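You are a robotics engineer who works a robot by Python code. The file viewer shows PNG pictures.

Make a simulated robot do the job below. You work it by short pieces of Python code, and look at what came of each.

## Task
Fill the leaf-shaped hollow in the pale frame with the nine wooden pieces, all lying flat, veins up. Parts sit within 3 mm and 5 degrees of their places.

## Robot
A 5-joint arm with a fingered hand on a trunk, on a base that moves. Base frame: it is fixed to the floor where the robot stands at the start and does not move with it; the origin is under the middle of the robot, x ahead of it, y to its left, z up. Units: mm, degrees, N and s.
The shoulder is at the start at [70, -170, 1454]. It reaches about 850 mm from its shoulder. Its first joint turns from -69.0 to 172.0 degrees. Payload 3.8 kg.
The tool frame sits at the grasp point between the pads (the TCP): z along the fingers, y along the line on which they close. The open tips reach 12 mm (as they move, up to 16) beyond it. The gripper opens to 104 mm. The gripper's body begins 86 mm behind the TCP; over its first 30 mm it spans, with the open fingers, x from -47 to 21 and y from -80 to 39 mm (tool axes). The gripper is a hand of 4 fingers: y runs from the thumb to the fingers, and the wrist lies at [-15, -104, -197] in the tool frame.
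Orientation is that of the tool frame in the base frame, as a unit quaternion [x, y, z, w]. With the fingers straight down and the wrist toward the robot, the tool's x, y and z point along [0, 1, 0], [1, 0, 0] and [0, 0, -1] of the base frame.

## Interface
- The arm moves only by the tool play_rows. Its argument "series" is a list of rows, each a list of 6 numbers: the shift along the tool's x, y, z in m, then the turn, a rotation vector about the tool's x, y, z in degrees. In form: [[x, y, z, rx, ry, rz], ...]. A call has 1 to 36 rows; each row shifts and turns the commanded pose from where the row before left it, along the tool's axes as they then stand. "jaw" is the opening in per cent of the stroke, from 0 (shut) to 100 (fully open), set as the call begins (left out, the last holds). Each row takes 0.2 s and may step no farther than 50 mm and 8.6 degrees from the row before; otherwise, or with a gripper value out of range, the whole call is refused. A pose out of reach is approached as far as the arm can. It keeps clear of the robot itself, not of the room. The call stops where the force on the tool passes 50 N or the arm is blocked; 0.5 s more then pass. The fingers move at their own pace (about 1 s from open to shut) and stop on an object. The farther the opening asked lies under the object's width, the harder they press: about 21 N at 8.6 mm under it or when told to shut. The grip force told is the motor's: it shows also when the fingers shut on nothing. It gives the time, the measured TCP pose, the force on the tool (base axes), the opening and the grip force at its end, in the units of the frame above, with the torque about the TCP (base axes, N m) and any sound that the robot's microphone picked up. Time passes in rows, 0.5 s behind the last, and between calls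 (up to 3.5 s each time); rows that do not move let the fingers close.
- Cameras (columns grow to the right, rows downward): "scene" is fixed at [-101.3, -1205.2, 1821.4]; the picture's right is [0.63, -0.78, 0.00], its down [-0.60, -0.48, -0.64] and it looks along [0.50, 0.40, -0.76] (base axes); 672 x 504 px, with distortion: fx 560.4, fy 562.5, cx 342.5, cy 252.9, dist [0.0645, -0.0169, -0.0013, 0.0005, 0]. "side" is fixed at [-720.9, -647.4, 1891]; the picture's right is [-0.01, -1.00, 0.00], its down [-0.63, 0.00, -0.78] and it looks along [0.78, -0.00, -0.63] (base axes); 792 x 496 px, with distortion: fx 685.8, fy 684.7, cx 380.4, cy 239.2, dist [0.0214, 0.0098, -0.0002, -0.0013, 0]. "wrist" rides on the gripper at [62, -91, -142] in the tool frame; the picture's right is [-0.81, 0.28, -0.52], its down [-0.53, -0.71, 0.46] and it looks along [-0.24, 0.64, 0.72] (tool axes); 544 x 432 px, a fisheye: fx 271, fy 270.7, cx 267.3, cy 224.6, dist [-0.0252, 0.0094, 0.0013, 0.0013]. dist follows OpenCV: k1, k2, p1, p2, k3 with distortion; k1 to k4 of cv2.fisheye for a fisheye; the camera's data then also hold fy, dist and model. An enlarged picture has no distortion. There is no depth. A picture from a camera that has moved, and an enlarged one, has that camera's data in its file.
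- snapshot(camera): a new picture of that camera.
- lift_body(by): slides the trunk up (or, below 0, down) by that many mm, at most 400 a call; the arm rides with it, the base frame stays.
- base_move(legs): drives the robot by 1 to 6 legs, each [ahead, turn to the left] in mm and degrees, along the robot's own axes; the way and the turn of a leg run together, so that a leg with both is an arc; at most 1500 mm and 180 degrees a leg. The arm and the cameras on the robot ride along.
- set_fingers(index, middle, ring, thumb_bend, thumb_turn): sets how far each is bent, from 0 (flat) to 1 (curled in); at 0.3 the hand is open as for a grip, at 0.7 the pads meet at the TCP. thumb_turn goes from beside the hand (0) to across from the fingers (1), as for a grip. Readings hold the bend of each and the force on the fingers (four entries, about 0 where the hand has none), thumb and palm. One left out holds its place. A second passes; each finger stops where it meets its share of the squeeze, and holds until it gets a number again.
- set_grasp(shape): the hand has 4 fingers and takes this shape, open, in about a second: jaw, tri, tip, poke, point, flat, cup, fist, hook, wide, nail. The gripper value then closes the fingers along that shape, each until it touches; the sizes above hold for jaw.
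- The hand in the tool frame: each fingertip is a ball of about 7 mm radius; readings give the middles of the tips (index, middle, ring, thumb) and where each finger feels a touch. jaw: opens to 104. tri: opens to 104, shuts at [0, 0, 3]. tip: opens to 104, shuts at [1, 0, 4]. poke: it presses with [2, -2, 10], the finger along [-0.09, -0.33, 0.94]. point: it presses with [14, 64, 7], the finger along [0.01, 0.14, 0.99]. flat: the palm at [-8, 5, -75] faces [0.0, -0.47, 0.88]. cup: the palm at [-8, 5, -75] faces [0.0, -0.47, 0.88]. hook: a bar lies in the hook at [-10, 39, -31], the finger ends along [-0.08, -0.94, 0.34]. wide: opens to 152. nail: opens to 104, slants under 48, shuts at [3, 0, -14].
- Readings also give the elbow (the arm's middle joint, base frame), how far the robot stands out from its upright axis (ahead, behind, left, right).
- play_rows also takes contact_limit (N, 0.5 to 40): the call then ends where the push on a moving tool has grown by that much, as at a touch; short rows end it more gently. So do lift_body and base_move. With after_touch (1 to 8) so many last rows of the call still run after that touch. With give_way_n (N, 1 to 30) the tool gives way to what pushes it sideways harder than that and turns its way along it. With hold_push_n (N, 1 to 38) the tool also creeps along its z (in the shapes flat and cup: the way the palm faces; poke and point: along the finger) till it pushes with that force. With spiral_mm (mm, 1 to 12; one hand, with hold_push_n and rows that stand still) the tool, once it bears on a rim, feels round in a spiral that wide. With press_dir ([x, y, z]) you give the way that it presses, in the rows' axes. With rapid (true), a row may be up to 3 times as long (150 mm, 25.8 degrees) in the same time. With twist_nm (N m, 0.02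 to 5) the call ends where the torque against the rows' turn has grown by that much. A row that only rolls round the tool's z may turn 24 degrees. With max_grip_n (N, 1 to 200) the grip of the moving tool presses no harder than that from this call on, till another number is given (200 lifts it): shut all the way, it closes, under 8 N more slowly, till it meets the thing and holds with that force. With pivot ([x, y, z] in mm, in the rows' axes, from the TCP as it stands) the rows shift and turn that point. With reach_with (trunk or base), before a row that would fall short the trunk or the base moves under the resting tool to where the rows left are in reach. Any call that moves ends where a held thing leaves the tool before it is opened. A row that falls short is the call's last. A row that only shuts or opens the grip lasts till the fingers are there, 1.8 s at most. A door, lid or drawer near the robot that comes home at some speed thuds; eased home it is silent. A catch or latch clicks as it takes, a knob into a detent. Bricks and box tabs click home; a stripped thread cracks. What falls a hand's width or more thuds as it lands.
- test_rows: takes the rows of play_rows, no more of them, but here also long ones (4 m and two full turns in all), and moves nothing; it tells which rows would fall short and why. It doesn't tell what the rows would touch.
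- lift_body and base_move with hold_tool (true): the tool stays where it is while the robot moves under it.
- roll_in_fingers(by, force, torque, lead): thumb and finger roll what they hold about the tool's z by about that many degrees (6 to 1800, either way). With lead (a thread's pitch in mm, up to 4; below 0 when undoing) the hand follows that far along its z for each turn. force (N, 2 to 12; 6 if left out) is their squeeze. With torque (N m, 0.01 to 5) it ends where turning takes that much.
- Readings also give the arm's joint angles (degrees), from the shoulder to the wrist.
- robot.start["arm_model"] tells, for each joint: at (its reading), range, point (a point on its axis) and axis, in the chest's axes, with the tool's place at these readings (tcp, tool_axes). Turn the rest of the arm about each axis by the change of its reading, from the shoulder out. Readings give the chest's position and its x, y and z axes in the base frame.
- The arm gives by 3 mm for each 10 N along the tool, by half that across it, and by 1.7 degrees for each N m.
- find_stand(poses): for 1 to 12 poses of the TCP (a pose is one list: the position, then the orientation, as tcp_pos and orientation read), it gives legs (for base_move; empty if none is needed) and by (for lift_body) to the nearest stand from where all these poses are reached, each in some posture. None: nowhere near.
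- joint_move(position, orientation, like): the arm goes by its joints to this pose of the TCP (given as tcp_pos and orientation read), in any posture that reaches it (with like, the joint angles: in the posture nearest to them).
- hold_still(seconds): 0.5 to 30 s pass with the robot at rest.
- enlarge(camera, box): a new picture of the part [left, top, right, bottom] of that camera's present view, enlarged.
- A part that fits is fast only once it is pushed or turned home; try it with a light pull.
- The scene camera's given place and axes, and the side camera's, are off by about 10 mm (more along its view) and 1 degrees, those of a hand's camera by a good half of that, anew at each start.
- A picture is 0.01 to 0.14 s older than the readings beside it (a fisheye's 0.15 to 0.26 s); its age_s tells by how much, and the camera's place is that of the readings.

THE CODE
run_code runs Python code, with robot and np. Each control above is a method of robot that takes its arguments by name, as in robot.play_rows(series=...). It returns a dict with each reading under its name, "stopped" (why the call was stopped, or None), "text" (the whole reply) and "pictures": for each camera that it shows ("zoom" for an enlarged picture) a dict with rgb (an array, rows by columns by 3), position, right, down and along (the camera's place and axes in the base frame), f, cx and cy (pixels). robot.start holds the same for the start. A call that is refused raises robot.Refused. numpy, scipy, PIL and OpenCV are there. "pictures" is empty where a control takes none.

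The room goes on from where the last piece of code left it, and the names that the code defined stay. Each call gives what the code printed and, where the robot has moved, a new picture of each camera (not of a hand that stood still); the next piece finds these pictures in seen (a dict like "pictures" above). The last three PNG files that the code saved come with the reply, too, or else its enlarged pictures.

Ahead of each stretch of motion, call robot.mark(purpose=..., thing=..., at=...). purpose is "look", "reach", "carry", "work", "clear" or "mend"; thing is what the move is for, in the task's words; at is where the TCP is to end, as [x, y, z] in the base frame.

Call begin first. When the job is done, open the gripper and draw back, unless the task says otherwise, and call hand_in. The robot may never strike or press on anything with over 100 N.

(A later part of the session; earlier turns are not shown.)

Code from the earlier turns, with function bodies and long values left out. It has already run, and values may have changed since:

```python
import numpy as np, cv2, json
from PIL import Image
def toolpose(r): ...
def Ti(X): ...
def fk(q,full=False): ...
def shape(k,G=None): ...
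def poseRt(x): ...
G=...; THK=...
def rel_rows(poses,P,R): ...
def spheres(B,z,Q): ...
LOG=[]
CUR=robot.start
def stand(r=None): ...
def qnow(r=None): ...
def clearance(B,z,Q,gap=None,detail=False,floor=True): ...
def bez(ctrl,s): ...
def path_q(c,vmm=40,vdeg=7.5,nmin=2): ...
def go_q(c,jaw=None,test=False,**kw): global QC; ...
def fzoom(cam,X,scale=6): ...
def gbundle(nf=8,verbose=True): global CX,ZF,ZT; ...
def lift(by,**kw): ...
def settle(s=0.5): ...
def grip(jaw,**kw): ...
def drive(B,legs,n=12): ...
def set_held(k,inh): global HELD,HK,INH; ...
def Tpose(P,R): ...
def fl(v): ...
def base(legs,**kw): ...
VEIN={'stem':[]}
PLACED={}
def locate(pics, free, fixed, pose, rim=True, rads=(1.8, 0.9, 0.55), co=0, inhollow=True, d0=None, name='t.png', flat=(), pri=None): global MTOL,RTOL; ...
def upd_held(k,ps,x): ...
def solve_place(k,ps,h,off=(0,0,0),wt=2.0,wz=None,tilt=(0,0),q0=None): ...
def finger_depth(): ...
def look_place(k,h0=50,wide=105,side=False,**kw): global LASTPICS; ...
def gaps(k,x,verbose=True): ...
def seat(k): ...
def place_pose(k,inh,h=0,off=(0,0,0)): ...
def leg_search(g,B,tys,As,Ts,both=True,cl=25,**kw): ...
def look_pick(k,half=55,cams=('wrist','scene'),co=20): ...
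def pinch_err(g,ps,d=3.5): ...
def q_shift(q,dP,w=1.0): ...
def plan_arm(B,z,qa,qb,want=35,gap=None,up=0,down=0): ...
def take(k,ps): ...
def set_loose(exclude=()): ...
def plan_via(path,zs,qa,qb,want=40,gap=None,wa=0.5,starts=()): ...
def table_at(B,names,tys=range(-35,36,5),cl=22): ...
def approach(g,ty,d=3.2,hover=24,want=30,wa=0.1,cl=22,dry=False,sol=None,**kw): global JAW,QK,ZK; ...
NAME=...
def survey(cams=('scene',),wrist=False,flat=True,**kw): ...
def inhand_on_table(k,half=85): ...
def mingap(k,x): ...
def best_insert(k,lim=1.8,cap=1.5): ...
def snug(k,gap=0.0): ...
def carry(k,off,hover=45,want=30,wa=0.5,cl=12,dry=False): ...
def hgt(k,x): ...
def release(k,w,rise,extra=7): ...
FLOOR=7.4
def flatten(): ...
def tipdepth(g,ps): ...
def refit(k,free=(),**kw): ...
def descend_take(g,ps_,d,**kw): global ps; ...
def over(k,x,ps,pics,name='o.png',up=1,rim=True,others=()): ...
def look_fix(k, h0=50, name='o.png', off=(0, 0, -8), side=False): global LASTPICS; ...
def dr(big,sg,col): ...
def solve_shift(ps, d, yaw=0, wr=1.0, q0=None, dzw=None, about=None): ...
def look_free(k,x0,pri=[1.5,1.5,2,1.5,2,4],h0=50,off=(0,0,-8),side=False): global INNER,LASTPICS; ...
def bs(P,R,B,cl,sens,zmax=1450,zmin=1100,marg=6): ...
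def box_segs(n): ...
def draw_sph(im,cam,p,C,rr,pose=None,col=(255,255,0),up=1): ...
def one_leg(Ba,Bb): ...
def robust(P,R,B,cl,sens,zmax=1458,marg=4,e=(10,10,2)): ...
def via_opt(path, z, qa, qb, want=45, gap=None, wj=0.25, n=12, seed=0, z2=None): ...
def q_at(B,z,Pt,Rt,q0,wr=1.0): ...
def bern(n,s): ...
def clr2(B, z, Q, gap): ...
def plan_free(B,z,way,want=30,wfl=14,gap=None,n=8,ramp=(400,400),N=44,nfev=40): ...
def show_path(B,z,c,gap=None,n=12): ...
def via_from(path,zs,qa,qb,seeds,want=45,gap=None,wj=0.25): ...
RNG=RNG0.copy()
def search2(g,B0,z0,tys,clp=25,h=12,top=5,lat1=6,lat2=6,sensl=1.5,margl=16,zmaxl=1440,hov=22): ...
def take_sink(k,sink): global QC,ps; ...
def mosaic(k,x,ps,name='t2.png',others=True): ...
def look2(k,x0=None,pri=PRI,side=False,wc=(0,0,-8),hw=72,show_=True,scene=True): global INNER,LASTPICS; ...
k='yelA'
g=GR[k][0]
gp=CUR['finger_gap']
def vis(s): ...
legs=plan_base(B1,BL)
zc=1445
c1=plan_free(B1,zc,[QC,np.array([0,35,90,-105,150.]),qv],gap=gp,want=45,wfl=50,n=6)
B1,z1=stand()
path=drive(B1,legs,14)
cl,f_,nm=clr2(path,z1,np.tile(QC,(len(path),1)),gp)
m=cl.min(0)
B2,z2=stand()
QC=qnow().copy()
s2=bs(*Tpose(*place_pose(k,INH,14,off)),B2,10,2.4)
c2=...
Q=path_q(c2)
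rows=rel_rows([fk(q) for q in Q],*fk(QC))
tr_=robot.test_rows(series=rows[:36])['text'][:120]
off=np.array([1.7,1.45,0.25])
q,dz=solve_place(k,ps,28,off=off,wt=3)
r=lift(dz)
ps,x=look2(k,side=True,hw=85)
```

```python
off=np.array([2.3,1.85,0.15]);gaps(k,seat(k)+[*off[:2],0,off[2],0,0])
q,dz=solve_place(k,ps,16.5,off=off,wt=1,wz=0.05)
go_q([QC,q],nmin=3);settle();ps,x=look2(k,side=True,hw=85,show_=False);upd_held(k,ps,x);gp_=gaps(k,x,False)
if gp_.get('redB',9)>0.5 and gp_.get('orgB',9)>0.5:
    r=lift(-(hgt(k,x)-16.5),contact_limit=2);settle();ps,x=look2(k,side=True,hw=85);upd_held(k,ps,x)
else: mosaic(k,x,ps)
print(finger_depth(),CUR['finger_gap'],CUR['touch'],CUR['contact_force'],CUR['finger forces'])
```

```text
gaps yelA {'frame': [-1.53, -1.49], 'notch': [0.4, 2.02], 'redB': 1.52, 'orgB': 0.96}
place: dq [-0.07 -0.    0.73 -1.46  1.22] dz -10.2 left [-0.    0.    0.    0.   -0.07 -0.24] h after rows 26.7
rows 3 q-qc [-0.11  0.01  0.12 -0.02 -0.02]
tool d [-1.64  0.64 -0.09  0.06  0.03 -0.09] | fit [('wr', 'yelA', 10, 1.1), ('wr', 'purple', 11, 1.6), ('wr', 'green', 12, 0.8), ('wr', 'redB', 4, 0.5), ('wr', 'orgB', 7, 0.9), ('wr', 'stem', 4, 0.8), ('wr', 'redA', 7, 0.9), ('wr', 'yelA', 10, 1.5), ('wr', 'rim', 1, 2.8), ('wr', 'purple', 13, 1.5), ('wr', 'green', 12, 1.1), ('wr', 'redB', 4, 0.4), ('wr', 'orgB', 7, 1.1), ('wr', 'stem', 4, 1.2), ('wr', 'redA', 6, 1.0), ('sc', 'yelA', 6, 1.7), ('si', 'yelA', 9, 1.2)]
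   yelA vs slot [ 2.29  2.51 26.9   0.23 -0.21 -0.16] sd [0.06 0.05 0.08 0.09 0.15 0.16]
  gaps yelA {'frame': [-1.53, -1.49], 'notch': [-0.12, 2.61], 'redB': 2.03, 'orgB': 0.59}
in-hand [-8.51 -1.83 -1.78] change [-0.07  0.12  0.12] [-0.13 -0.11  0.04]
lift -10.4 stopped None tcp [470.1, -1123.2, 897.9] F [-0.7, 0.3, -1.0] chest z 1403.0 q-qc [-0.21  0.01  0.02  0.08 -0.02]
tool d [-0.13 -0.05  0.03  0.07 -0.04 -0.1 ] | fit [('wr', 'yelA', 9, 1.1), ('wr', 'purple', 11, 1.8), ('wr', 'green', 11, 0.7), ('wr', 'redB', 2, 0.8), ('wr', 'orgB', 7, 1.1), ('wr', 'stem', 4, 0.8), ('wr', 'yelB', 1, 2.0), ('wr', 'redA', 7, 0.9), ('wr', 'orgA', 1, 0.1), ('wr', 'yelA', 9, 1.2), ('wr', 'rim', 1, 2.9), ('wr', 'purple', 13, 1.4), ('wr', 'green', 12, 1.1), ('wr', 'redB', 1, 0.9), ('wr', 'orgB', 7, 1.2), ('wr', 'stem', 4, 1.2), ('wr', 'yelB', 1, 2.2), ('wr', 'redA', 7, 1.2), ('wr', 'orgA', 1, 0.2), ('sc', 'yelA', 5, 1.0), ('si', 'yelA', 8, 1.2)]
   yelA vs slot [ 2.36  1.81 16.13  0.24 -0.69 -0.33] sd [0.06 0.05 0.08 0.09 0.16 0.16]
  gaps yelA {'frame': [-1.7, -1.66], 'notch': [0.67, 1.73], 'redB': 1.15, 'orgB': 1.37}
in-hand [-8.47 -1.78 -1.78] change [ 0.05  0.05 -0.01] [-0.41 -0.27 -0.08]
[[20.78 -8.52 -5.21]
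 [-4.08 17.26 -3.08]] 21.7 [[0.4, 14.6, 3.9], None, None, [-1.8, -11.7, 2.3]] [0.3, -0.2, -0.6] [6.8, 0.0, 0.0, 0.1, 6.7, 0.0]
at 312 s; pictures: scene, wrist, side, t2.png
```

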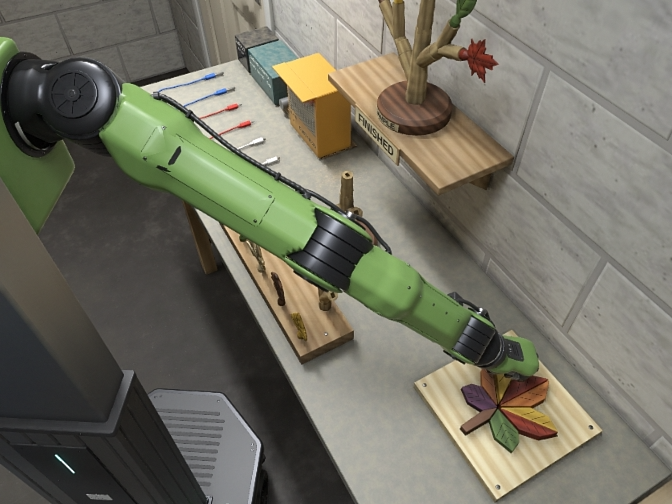

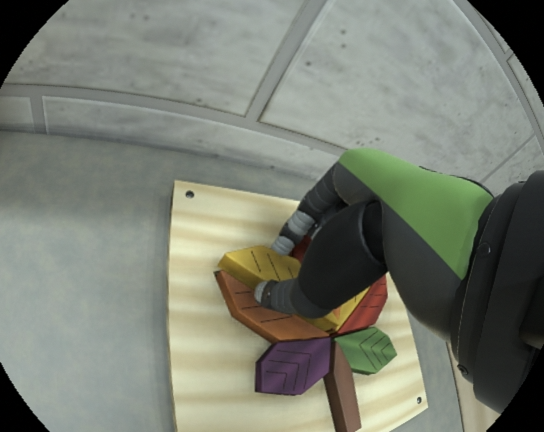

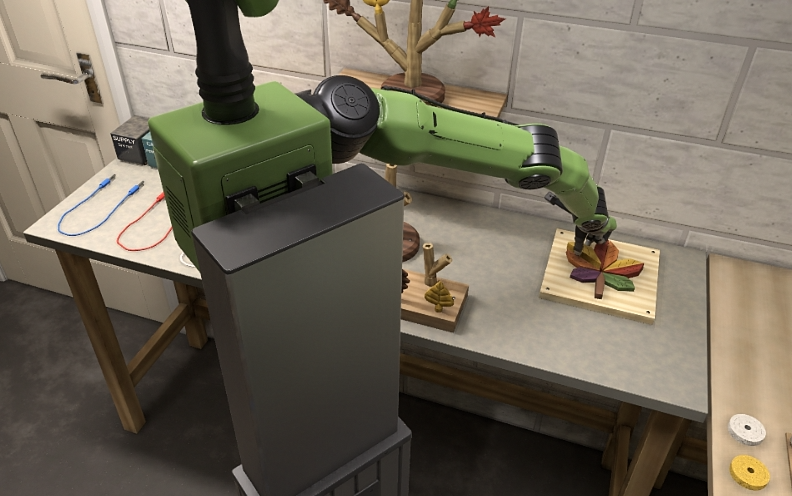

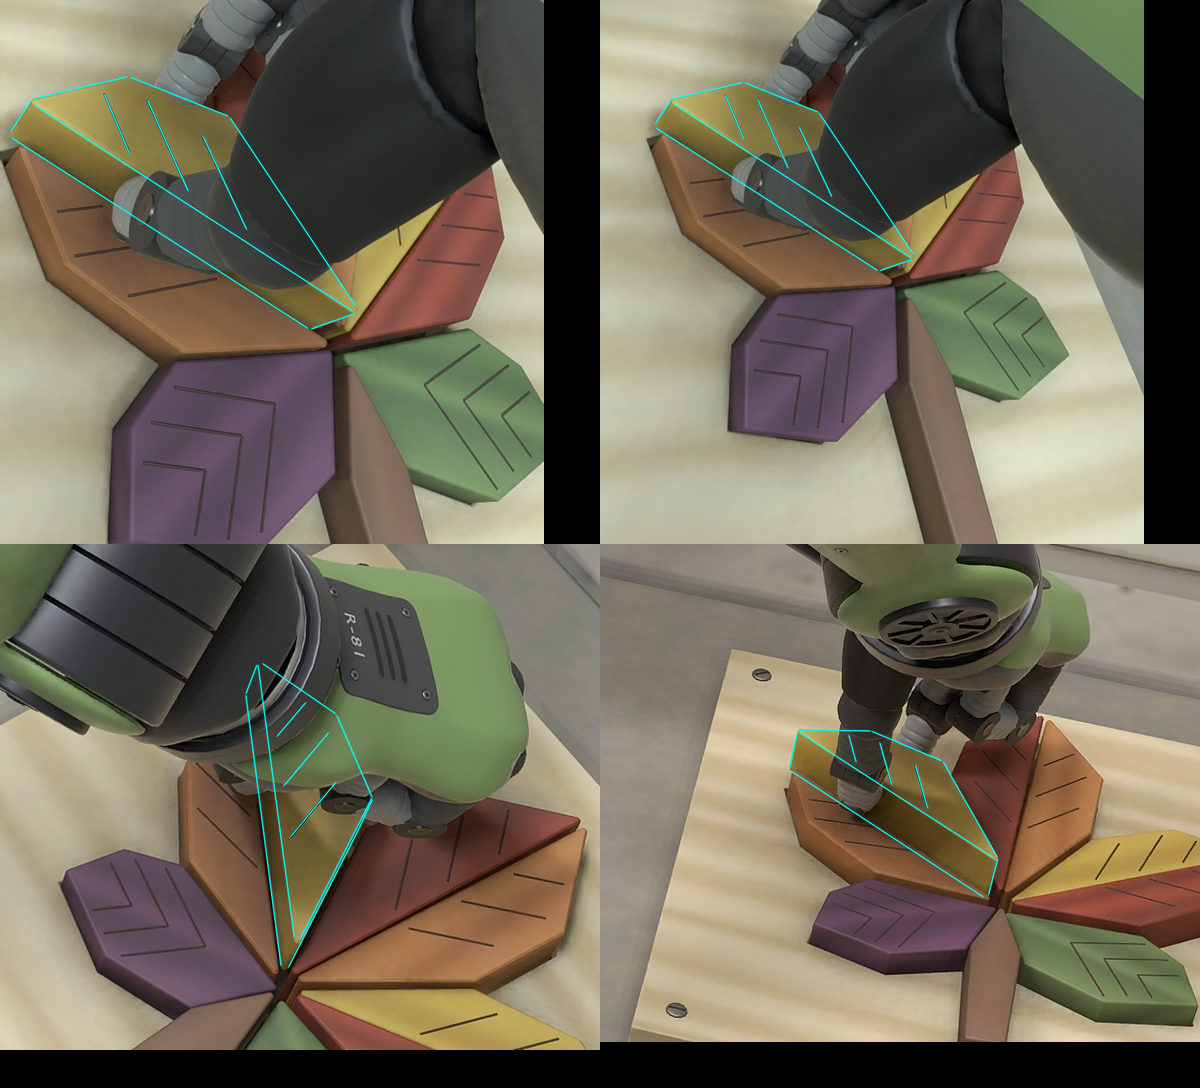

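```python
gaps(k,seat(k)+[-0.55,0.55,0,0.25,0,0])
q1=solve_shift(ps,np.array([-3.0,-1.0,-1.8]),yaw=0.0,about=x[:3])
r=go_q([QC,q1],nmin=4,contact_limit=2);settle();ps,x=look2(k,side=True,hw=85);upd_held(k,ps,x);print(finger_depth(),CUR['finger_gap'],CUR['touch'],CUR['contact_force'],CUR['finger forces'])
```

```text
gaps yelA {'frame': [1.27, 1.31], 'notch': [2.48, 1.46], 'purple': 2.08, 'redB': 0.46, 'orgB': 0.39, 'orgA': 2.73}
shift dq [ 0.37 -0.44 -0.51  0.36 -0.55] dz 0.0 err [ 0. -0. -0.] tilt [0.02 0.06]
rows 4 q-qc [-0.37  0.15  0.23  0.01  0.23]
tool d [-1.82 -0.53  1.08  0.1  -0.03 -0.14] | fit [('wr', 'yelA', 8, 0.7), ('wr', 'purple', 12, 1.7), ('wr', 'green', 12, 0.8), ('wr', 'redB', 1, 0.6), ('wr', 'orgB', 7, 1.7), ('wr', 'stem', 4, 0.8), ('wr', 'redA', 7, 1.5), ('wr', 'orgA', 1, 0.6), ('wr', 'yelA', 8, 0.8), ('wr', 'rim', 1, 2.4), ('wr', 'purple', 14, 1.5), ('wr', 'green', 12, 1.1), ('wr', 'redB', 1, 0.4), ('wr', 'orgB', 7, 1.7), ('wr', 'stem', 4, 1.1), ('wr', 'redA', 7, 1.5), ('wr', 'orgA', 1, 0.7), ('sc', 'yelA', 4, 0.7), ('si', 'yelA', 8, 1.0)]
   yelA vs slot [-0.13  1.29 14.21  0.46 -0.57 -0.43] sd [0.07 0.05 0.08 0.11 0.17 0.17]
  gaps yelA {'frame': [0.75, 0.79], 'notch': [1.74, 1.65], 'purple': 2.56, 'redB': 0.75, 'orgB': 0.19, 'orgA': 3.06}
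in-hand [-8.54 -1.47 -1.41] change [-0.07  0.3   0.37] [-0.13  0.21 -0.27]
[[20.52 -8.38 -4.92]
 [-4.21 17.51 -2.69]] 21.7 [[-0.3, 14.8, 3.5], None, None, [-1.1, -11.6, 3.7]] [-0.1, 0.5, 0.1] [6.8, 0.0, 0.0, 0.0, 6.6, 0.0]
at 314 s; pictures: scene, wrist, side, t2.png
```

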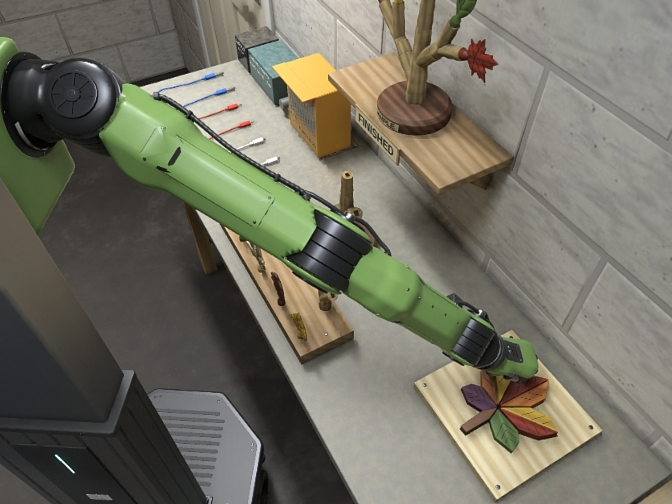

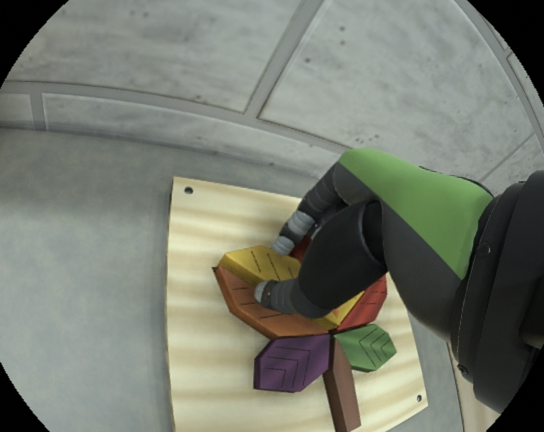

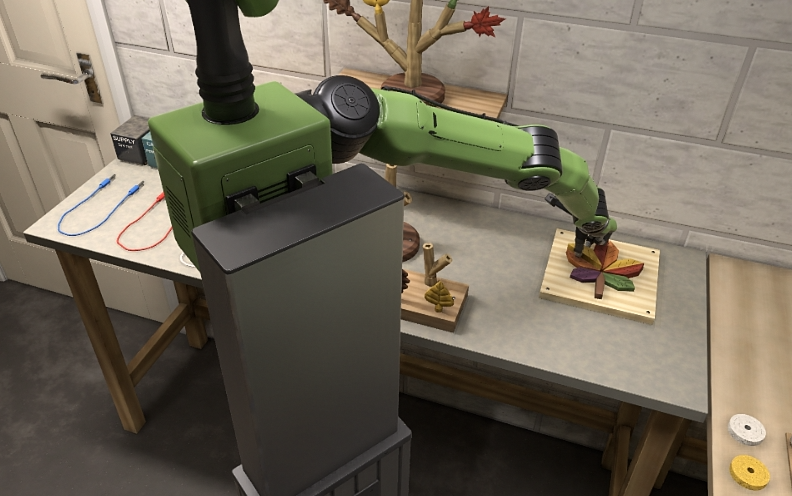

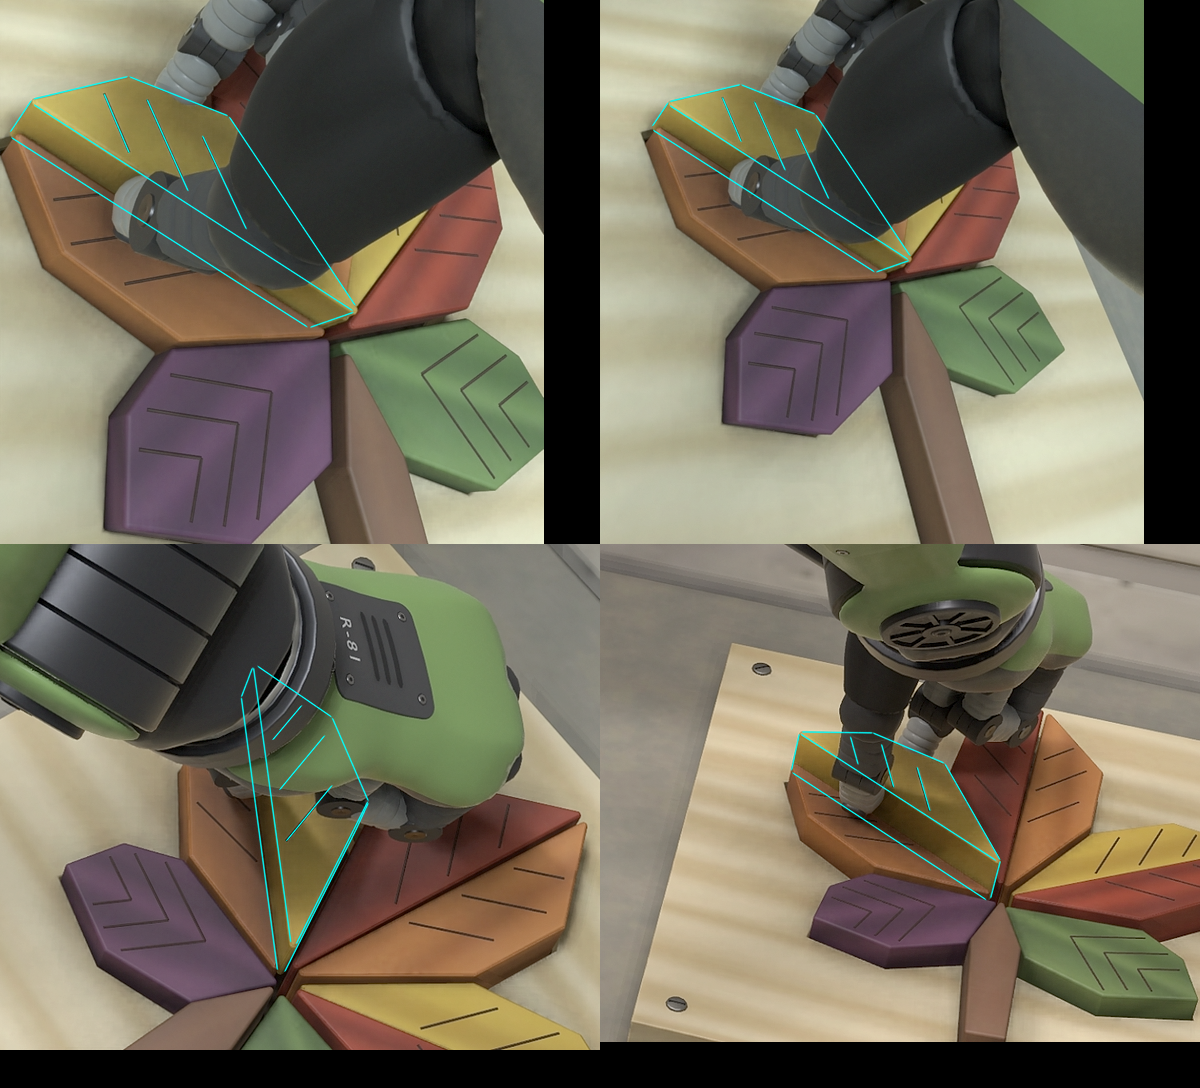

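```python
q1=solve_shift(ps,np.array([-0.6,-0.7,-0.6]),yaw=-0.15,about=x[:3])
r=go_q([QC,q1],nmin=2);settle();ps,x=look2(k,side=True,hw=85,show_=False);upd_held(k,ps,x);print(finger_depth(),CUR['finger_gap'],CUR['touch'],CUR['contact_force'],CUR['finger forces'])
mosaic(k,x,ps)
```

```text
shift dq [ 0.27 -0.19 -0.27  0.02 -0.17] dz -0.0 err [-0.  0.  0.] tilt [-0.05 -0.1 ]
rows 2 q-qc [-0.44  0.14  0.1   0.19  0.1 ]
tool d [-2.13 -0.35  0.39  0.01  0.08 -0.11] | fit [('wr', 'yelA', 9, 1.1), ('wr', 'purple', 13, 1.6), ('wr', 'green', 11, 0.8), ('wr', 'redB', 1, 0.0), ('wr', 'orgB', 6, 1.2), ('wr', 'stem', 4, 0.9), ('wr', 'redA', 7, 1.6), ('wr', 'orgA', 1, 0.6), ('wr', 'yelA', 9, 1.2), ('wr', 'rim', 1, 2.2), ('wr', 'purple', 14, 1.4), ('wr', 'green', 12, 1.1), ('wr', 'redB', 1, 0.1), ('wr', 'orgB', 5, 0.9), ('wr', 'stem', 4, 1.3), ('wr', 'redA', 6, 1.1), ('wr', 'orgA', 1, 1.8), ('sc', 'yelA', 3, 1.2), ('si', 'yelA', 8, 1.7)]
   yelA vs slot [-1.12  1.11 14.67  0.16 -0.68 -0.4 ] sd [0.07 0.06 0.09 0.11 0.18 0.18]
  gaps yelA {'frame': [1.38, 1.74], 'notch': [2.64, 1.98], 'purple': 1.5, 'redB': 0.9, 'orgB': -0.21, 'orgA': 3.17}
in-hand [-8.27 -2.19 -2.14] change [ 0.27 -0.71 -0.73] [-0.06 -0.07  0.33]
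[[21.72 -8.56 -4.77]
 [-4.65 17.14 -4.08]] 23.0 [[0.1, 15.5, 3.8], None, None, [-0.5, -11.5, 3.4]] [0.1, 0.0, 0.2] [7.0, 0.1, 0.2, 0.0, 6.8, 0.0]
at 315 s; pictures: scene, wrist, side, t2.png
```

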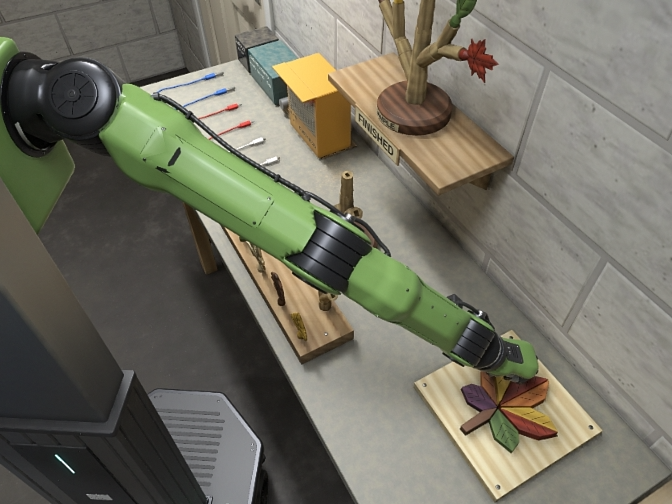

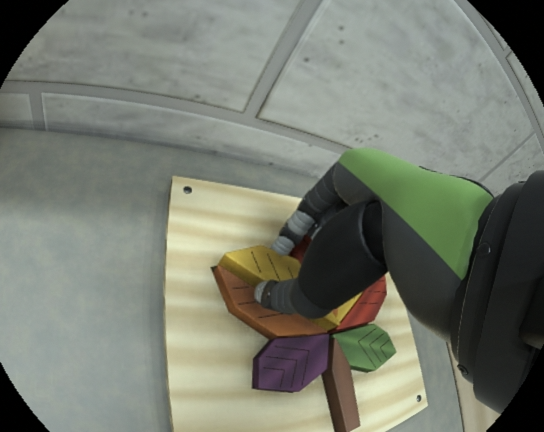

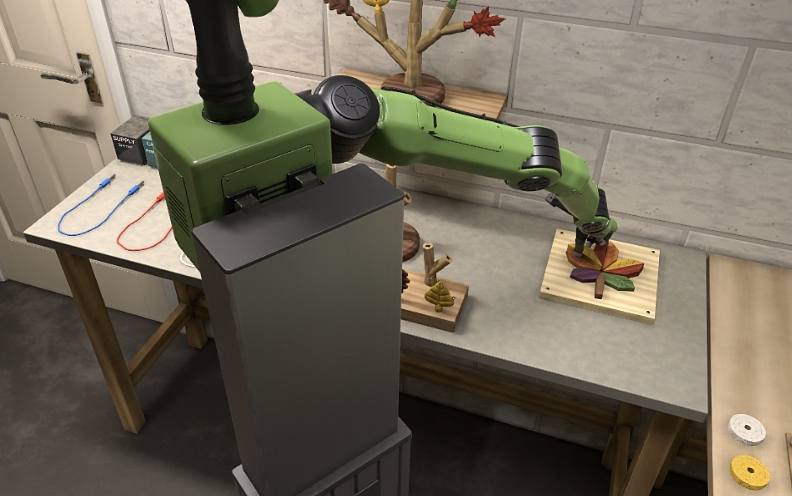

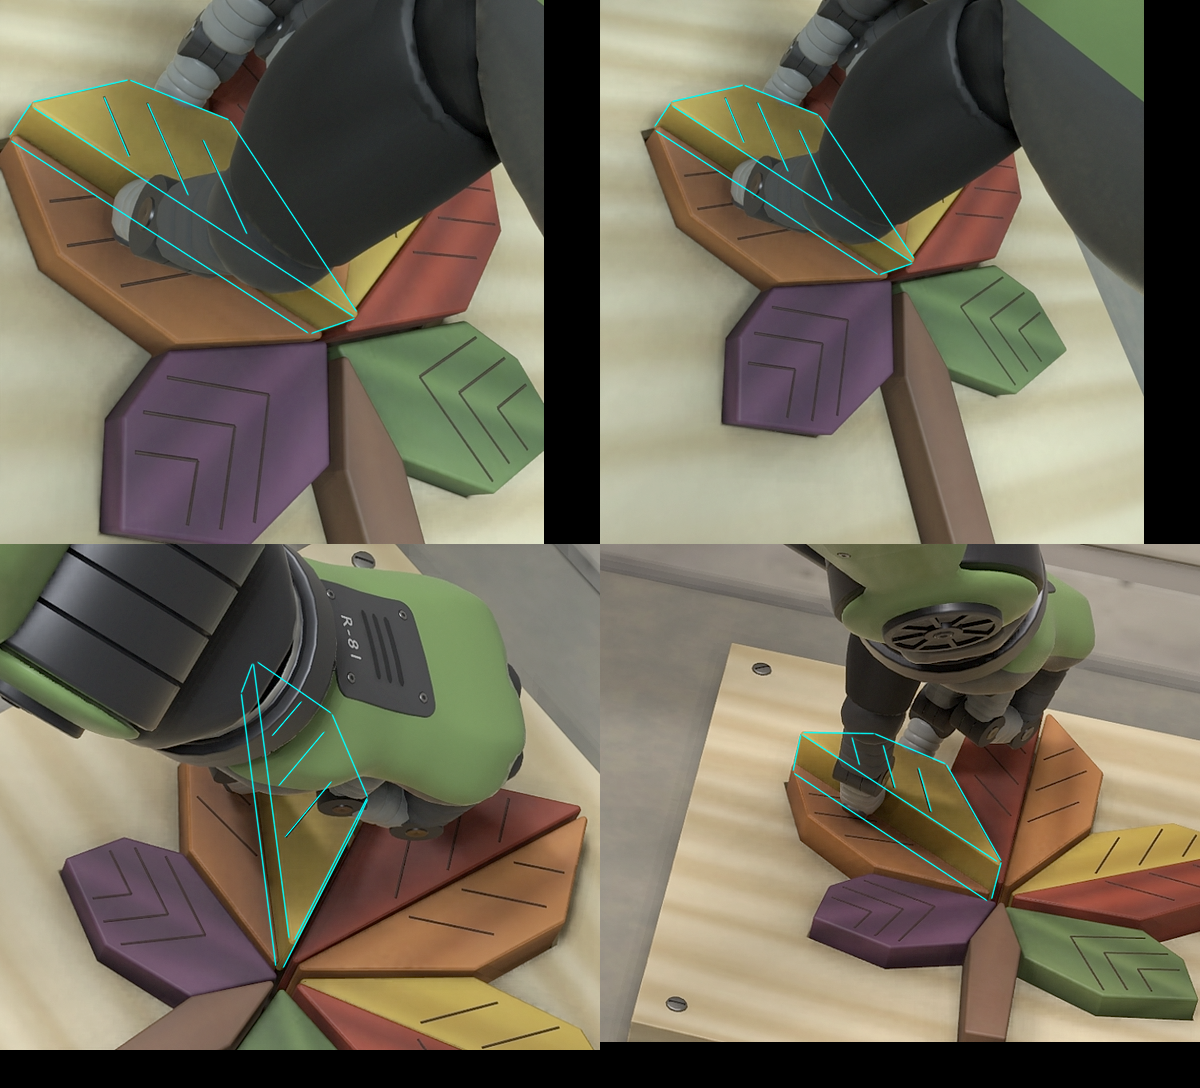

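```python
robot.mark(purpose='clear',thing=NAME[k],at=fl(np.array(CUR['tcp_pos'])+[0,0,60]));r=grip((g['w']+5)/1.04);set_held(None,None);settle()
ps,x=look2(k,seat(k)+[-0.7,0.8,0,0.2,0,0],pri=[1.5,1.5,2,1.5,2,3],side=True,hw=85)
R_,t_=poseRt(x);V=shape(k);print('bottom corner heights',(np.c_[V,np.full(len(V),-THK[k])]@R_.T+t_)[:,2]-(ZF-FLOOR))
```

```text
{'stopped': None, 'contact_force': [-0.1, -0.3, 0.2], 'finger_gap': 31.2, 'grasp_force': 0.0, 'fingertips': [[0.9, 23.5, 4.2], [-9.4, -2.9, -49.6], [-25.9, -7.0, -56.1], [0.3, -23.1, 4.2]], 'finger forces': [0.0, 0.0, 0.0, 0.1, 0.1, 0.0]}
tool d [-1.9  -0.54  0.23  0.13  0.21 -0.17] | fit [('wr', 'yelA', 7, 0.9), ('wr', 'rim', 1, 0.9), ('wr', 'purple', 13, 3.1), ('wr', 'green', 9, 1.0), ('wr', 'redB', 1, 0.6), ('wr', 'orgB', 6, 0.9), ('wr', 'stem', 4, 0.8), ('wr', 'redA', 8, 1.7), ('wr', 'orgA', 1, 3.0), ('wr', 'yelA', 7, 1.0), ('wr', 'rim', 1, 2.0), ('wr', 'purple', 14, 2.8), ('wr', 'green', 12, 1.4), ('wr', 'redB', 1, 0.4), ('wr', 'orgB', 7, 0.9), ('wr', 'stem', 4, 1.0), ('wr', 'redA', 7, 1.3), ('wr', 'orgA', 1, 2.4), ('sc', 'yelA', 3, 0.5), ('si', 'yelA', 5, 1.0)]
   yelA vs slot [ 0.56 -0.15 -0.34 -0.1  -1.18 -0.02] sd [0.08 0.06 0.1  0.16 0.21 0.3 ]
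  gaps yelA {'frame': [-0.02, -0.17], 'notch': [2.92, -0.09], 'purple': 3.28, 'redB': -0.46, 'orgB': 1.63, 'orgA': 1.92}
bottom corner heights [ 0.12 -1.06 -0.46  0.01]
at 317 s; pictures: scene, wrist, side, t2.png
```

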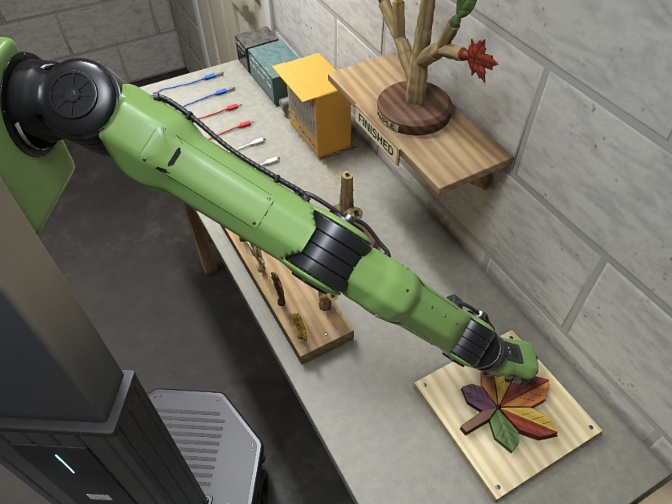

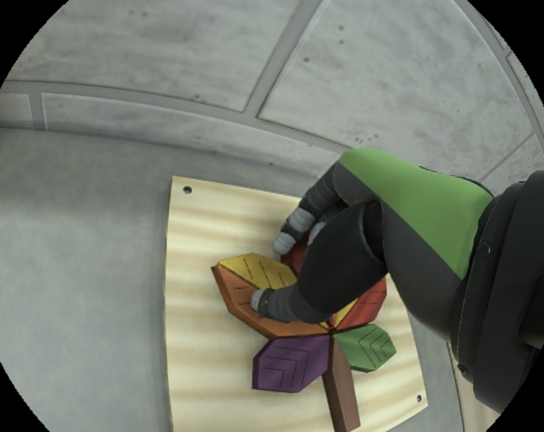

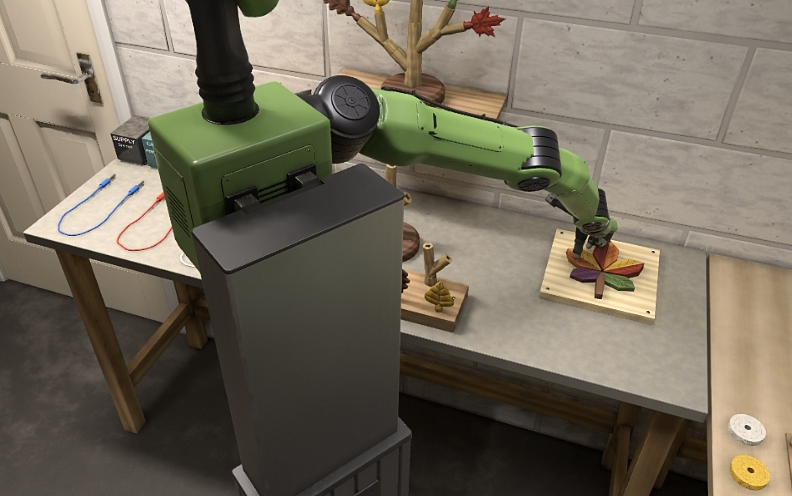

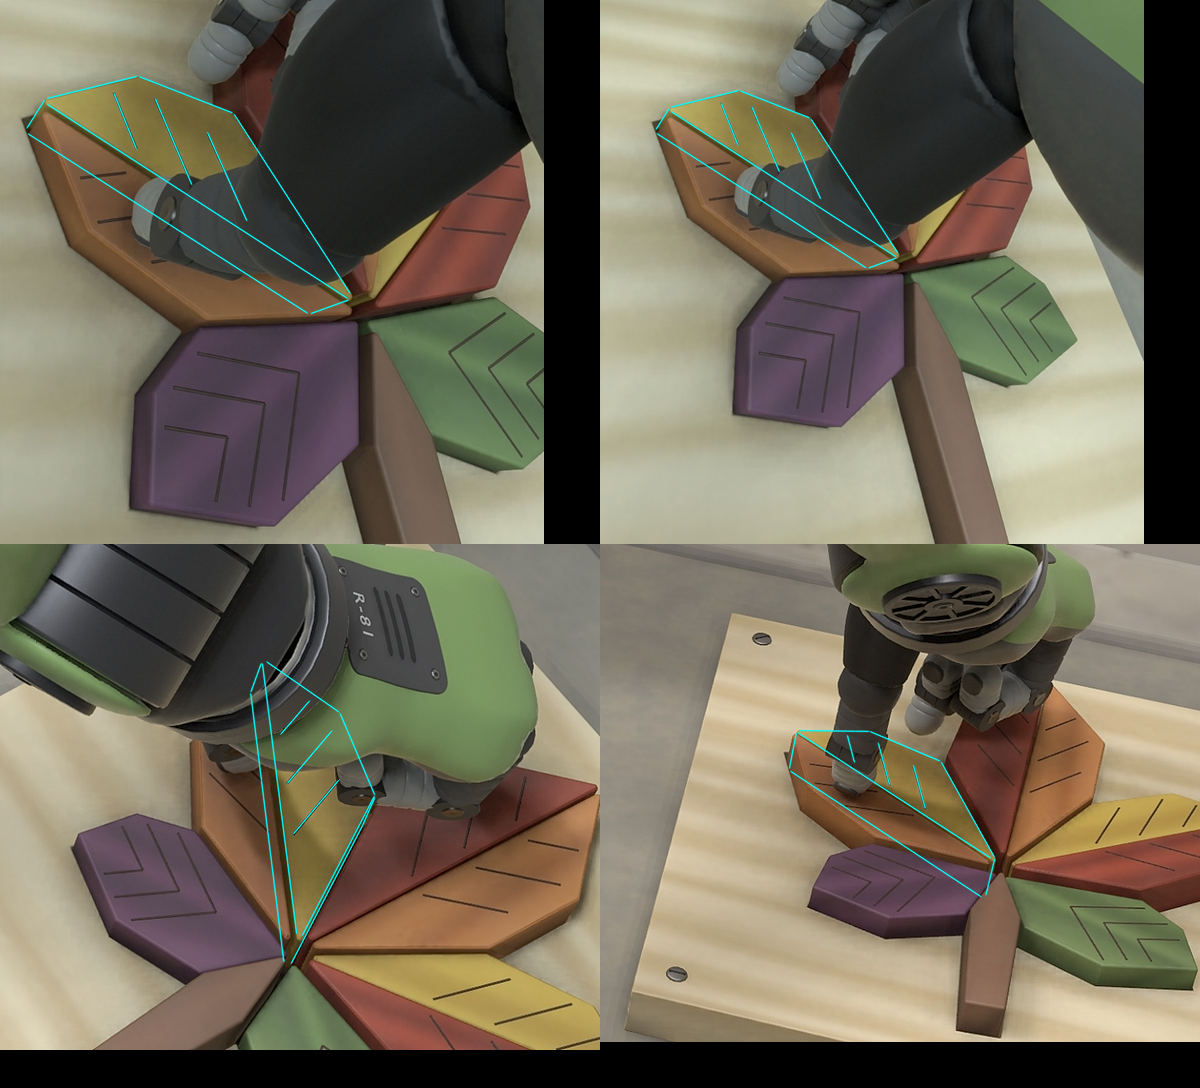

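```python
PLACED[k]=x.copy();flatten();set_loose();B0,z0=stand();zc=z0+60;QC=qnow().copy();qe=np.array([-60,70,100,-62,125.])
c=plan_free(B0,zc,[QC,np.array([-58,68,68,-22,130.]),qe],gap=104,want=40,wfl=50,n=5);show_path(B0,zc,c,104,8)
Q=bez(c,np.linspace(0.15,1,40));print(clearance(B0,zc,Q,104,True),vis(np.r_[B0,zc,qe]));assert clearance(B0,zc,Q,104).min()>25
robot.mark(purpose='clear',thing=NAME[k],at=fl(Ti(spheres(B0,zc,qe)[2][0])))
lift(60);QC=qnow().copy();c[0]=QC;go_q(c,jaw=100);settle(1.0)
X=np.r_[G[:2],ZF+10]+np.r_[10,-5,0];pics=[(c_,fzoom(c_,X,5.0)) for c_ in('scene','side')]
INNER=True
p2,ob=locate(pics,dict(PLACED),{},toolpose(CUR),pri=[2,2,2,2,2,2],name='t.png')
INNER=False
Image.fromarray(np.hstack([cv2.resize(p_['rgb'][:495],None,fx=1.35,fy=1.35,interpolation=cv2.INTER_CUBIC) for c_,p_ in pics])).save('s.png');print(CUR['finger_gap'],CUR['contact_force'])
```

```text
free path: len 223 [('p_yelA', 50, 22), ('p_redB', 53, 6), ('wall', 57, 0), ('p_orgB', 59, 11), ('p_purple', 60, 9)] floor 51
    [ 843. -879.  957.] [-53.  62.  40.   8. 134.] p_redB 55 floor 72
    [ 840. -853.  947.] [-56.  64.  50.  -2. 133.] p_redB 54 floor 61
    [ 834. -825.  940.] [-58.  65.  59. -12. 131.] p_yelA 50 floor 53
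    [ 825. -796.  936.] [-60.  67.  68. -23. 130.] p_yelA 59 floor 53
    [ 814. -767.  937.] [-61.  68.  76. -33. 129.] p_orgB 73 floor 60
    [ 801. -737.  941.] [-61.  69.  85. -43. 127.] shelf 93 floor 68
    [ 787. -707.  950.] [-61.  70.  92. -53. 126.] b1 80 floor 75
    [ 770. -677.  961.] [-60.  70. 100. -62. 125.] b2 63 floor 85
[(50, 'p_yelA', 26, 6), (51, 'frame', 27, 9), (55, 'p_redB', 26, 0)] [np.int64(8), np.int64(8)]
lift 60 stopped None tcp [468.4, -1124.7, 955.2] F [0.3, 0.2, 0.2] chest z 1460.9 q-qc [-0.3  0.1  0.3 -0.1  0.4]
rows 10 q-qc [-1.1  1.1  0.2  0.2  1.7]
tool d [0. 0. 0. 0. 0. 0.] | fit [('sc', 'purple', 12, 0.4), ('sc', 'green', 13, 0.5), ('sc', 'redB', 8, 1.0), ('sc', 'orgB', 9, 0.9), ('sc', 'stem', 7, 0.6), ('sc', 'yelB', 6, 0.8), ('sc', 'redA', 8, 0.5), ('sc', 'orgA', 9, 1.1), ('sc', 'yelA', 7, 0.8), ('si', 'purple', 11, 0.7), ('si', 'green', 12, 0.6), ('si', 'redB', 9, 0.9), ('si', 'orgB', 7, 1.1), ('si', 'stem', 7, 1.1), ('si', 'yelB', 6, 0.8), ('si', 'redA', 7, 0.6), ('si', 'orgA', 9, 0.8), ('si', 'yelA', 6, 0.7)]
   purple vs slot [ 0.02  0.59 -0.05 -0.13 -0.46 -0.22] sd [0.08 0.04 0.11 0.19 0.26 0.26]
   green vs slot [-0.62 -0.38  0.08  0.4   0.1  -0.65] sd [0.07 0.04 0.08 0.14 0.19 0.25]
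   redB vs slot [-0.01 -0.53 -0.03 -0.76 -1.04  0.67] sd [0.13 0.04 0.11 0.08 0.27 0.23]
   orgB vs slot [-0.4   0.03  0.05  0.41 -0.36 -0.64] sd [0.11 0.08 0.13 0.12 0.38 0.31]
   stem vs slot [-0.2   0.36  0.17  0.16  0.95 -0.82] sd [0.19 0.09 0.21 0.09 0.59 0.38]
   yelB vs slot [-0.02  0.23 -0.24  0.15  0.94 -0.1 ] sd [0.17 0.08 0.27 0.24 0.35 0.54]
   redA vs slot [ 0.91  0.64  0.13  0.06  0.05 -0.05] sd [0.13 0.13 0.13 0.21 0.27 0.39]
   orgA vs slot [-0.55 -0.02 -0.05 -0.69 -0.68  0.32] sd [0.14 0.07 0.18 0.07 0.25 0.17]
   yelA vs slot [ 0.62 -0.07 -0.28  0.18 -0.62  0.23] sd [0.12 0.04 0.1  0.11 0.25 0.24]
96.8 [0.0, -0.1, -0.7]
at 322 s; pictures: scene, wrist, side, t.png, s.png
```

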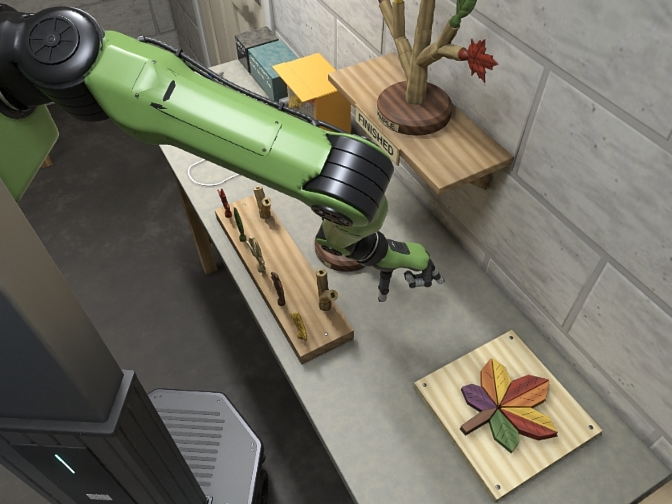

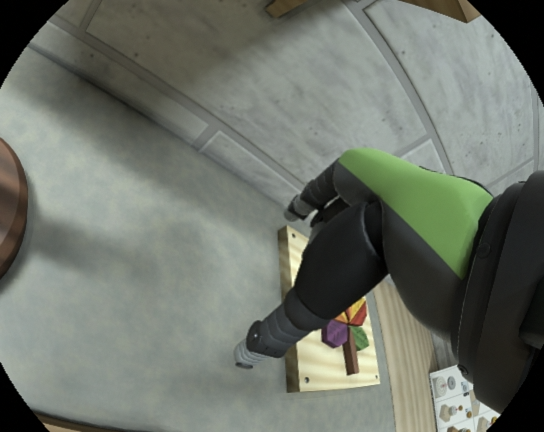

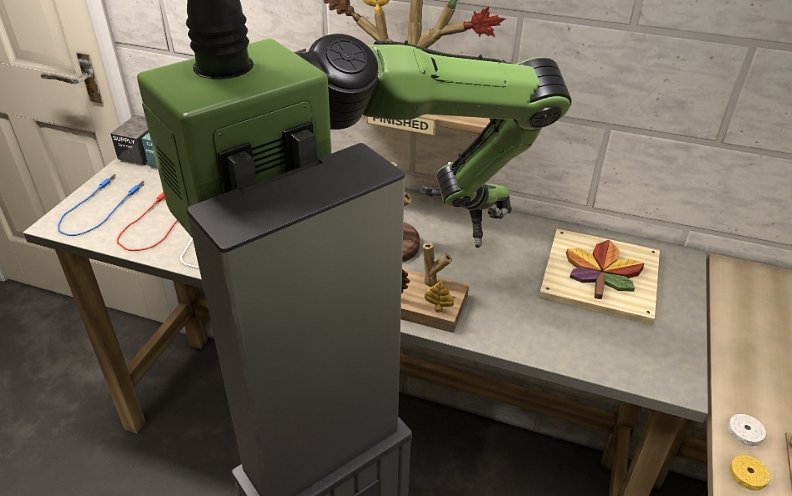

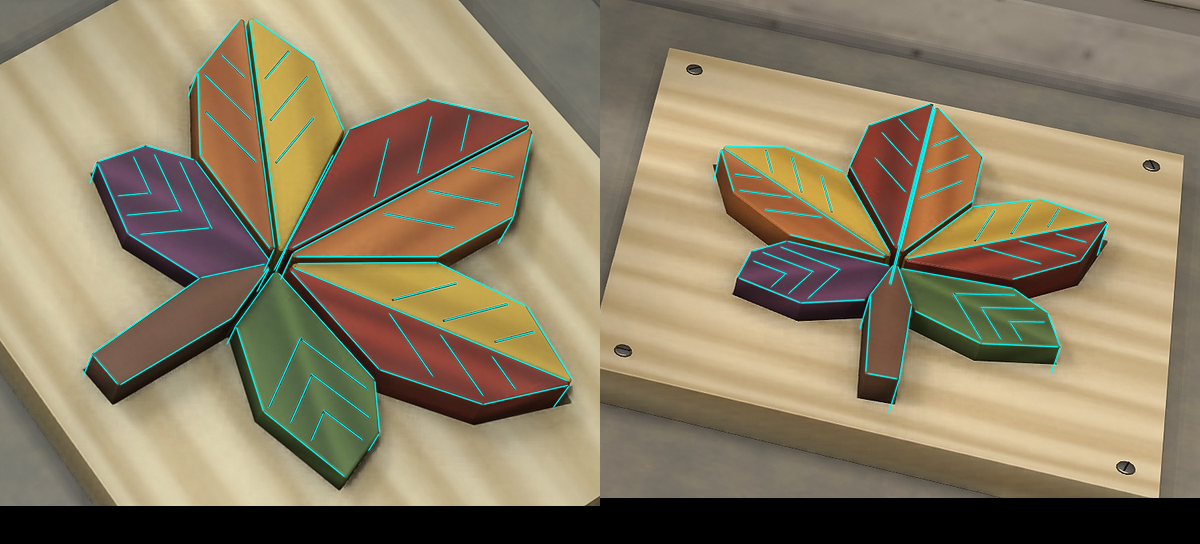

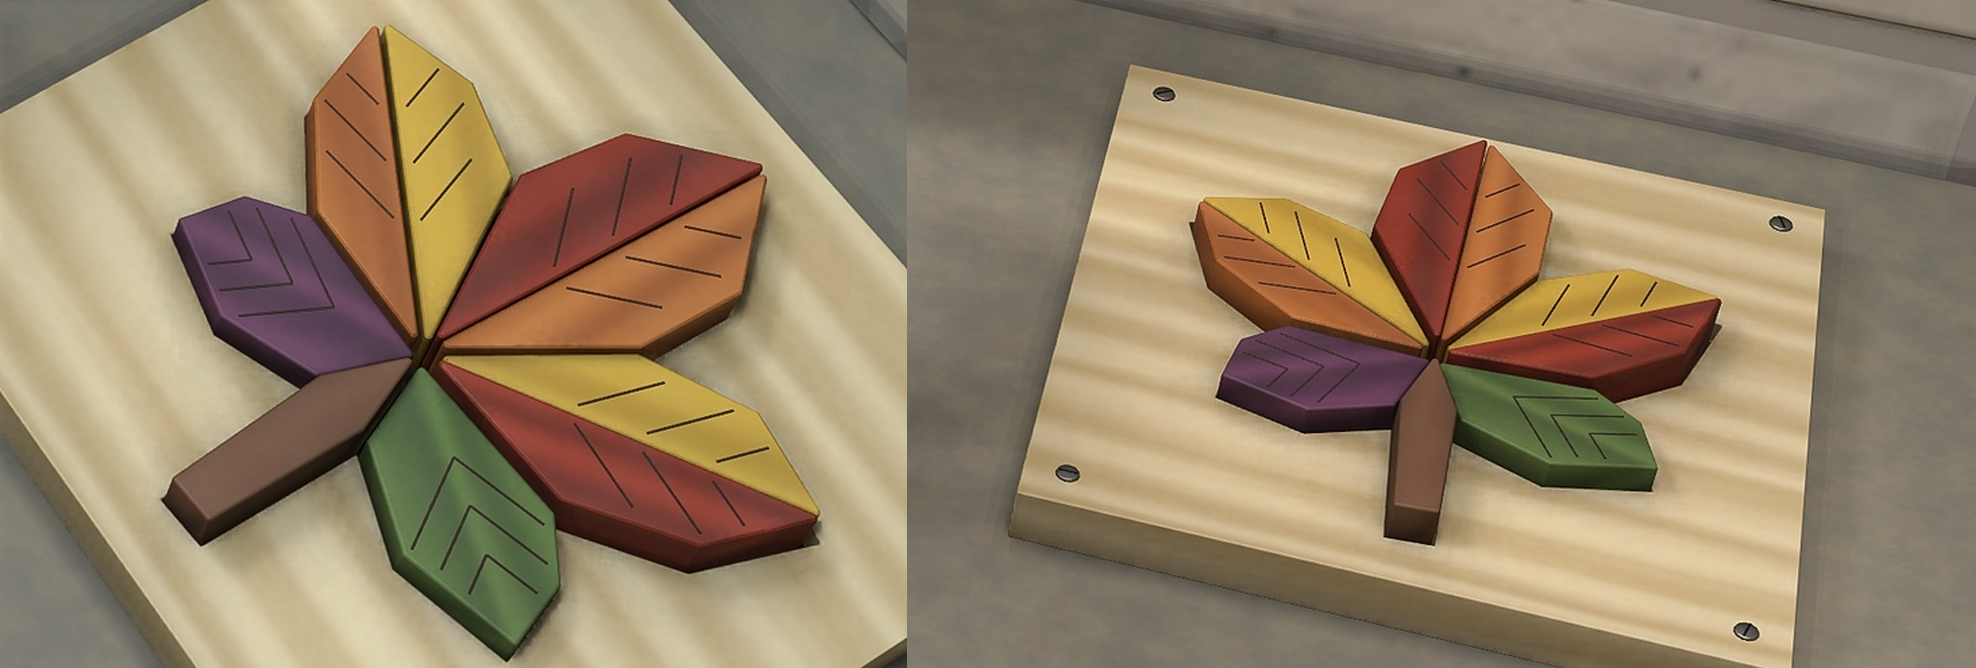

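```python
a=robot.start['pictures'];b={c_:robot.snapshot(camera=c_)['pictures'][c_] for c_ in('scene','side')}
rows_=[np.hstack([a[c_]['rgb'],b[c_]['rgb']]) for c_ in('scene','side')];W=max(r_.shape[1] for r_ in rows_)
Image.fromarray(np.vstack([np.pad(r_,((0,0),(0,W-r_.shape[1]),(0,0))) for r_ in rows_])).save('cmp.png')
print({k_:len(v_) for k_,v_ in VEIN.items()})
print('largest force logged',max(np.linalg.norm(e[1]['contact_force']) for e in LOG if e[1].get('contact_force') is not None))
print([(e[0],e[1].get('clock'),str(e[1].get('stopped'))[:60]) for e in LOG if e[1].get('stopped')])
print([(e[1].get('clock'),v_) for e in LOG for k_,v_ in e[1].items() if 'sound' in k_.lower() or 'heard' in k_.lower()])
```

```text
{'stem': 0, 'yelA': 3, 'orgA': 3, 'purple': 6, 'redA': 3, 'yelB': 3, 'green': 6, 'redB': 3, 'orgB': 3}
largest force logged 3.6565010597564442
[('lift', 36.0, 'the force on the tool changed by as much as was asked; the c'), ('lift', 63.8, 'the force on the tool changed by as much as was asked; the c'), ('rows', 141.1, 'stopped in row 4: the force on the tool changed by as much a')]
[]
at 324 s; pictures: cmp.png
```

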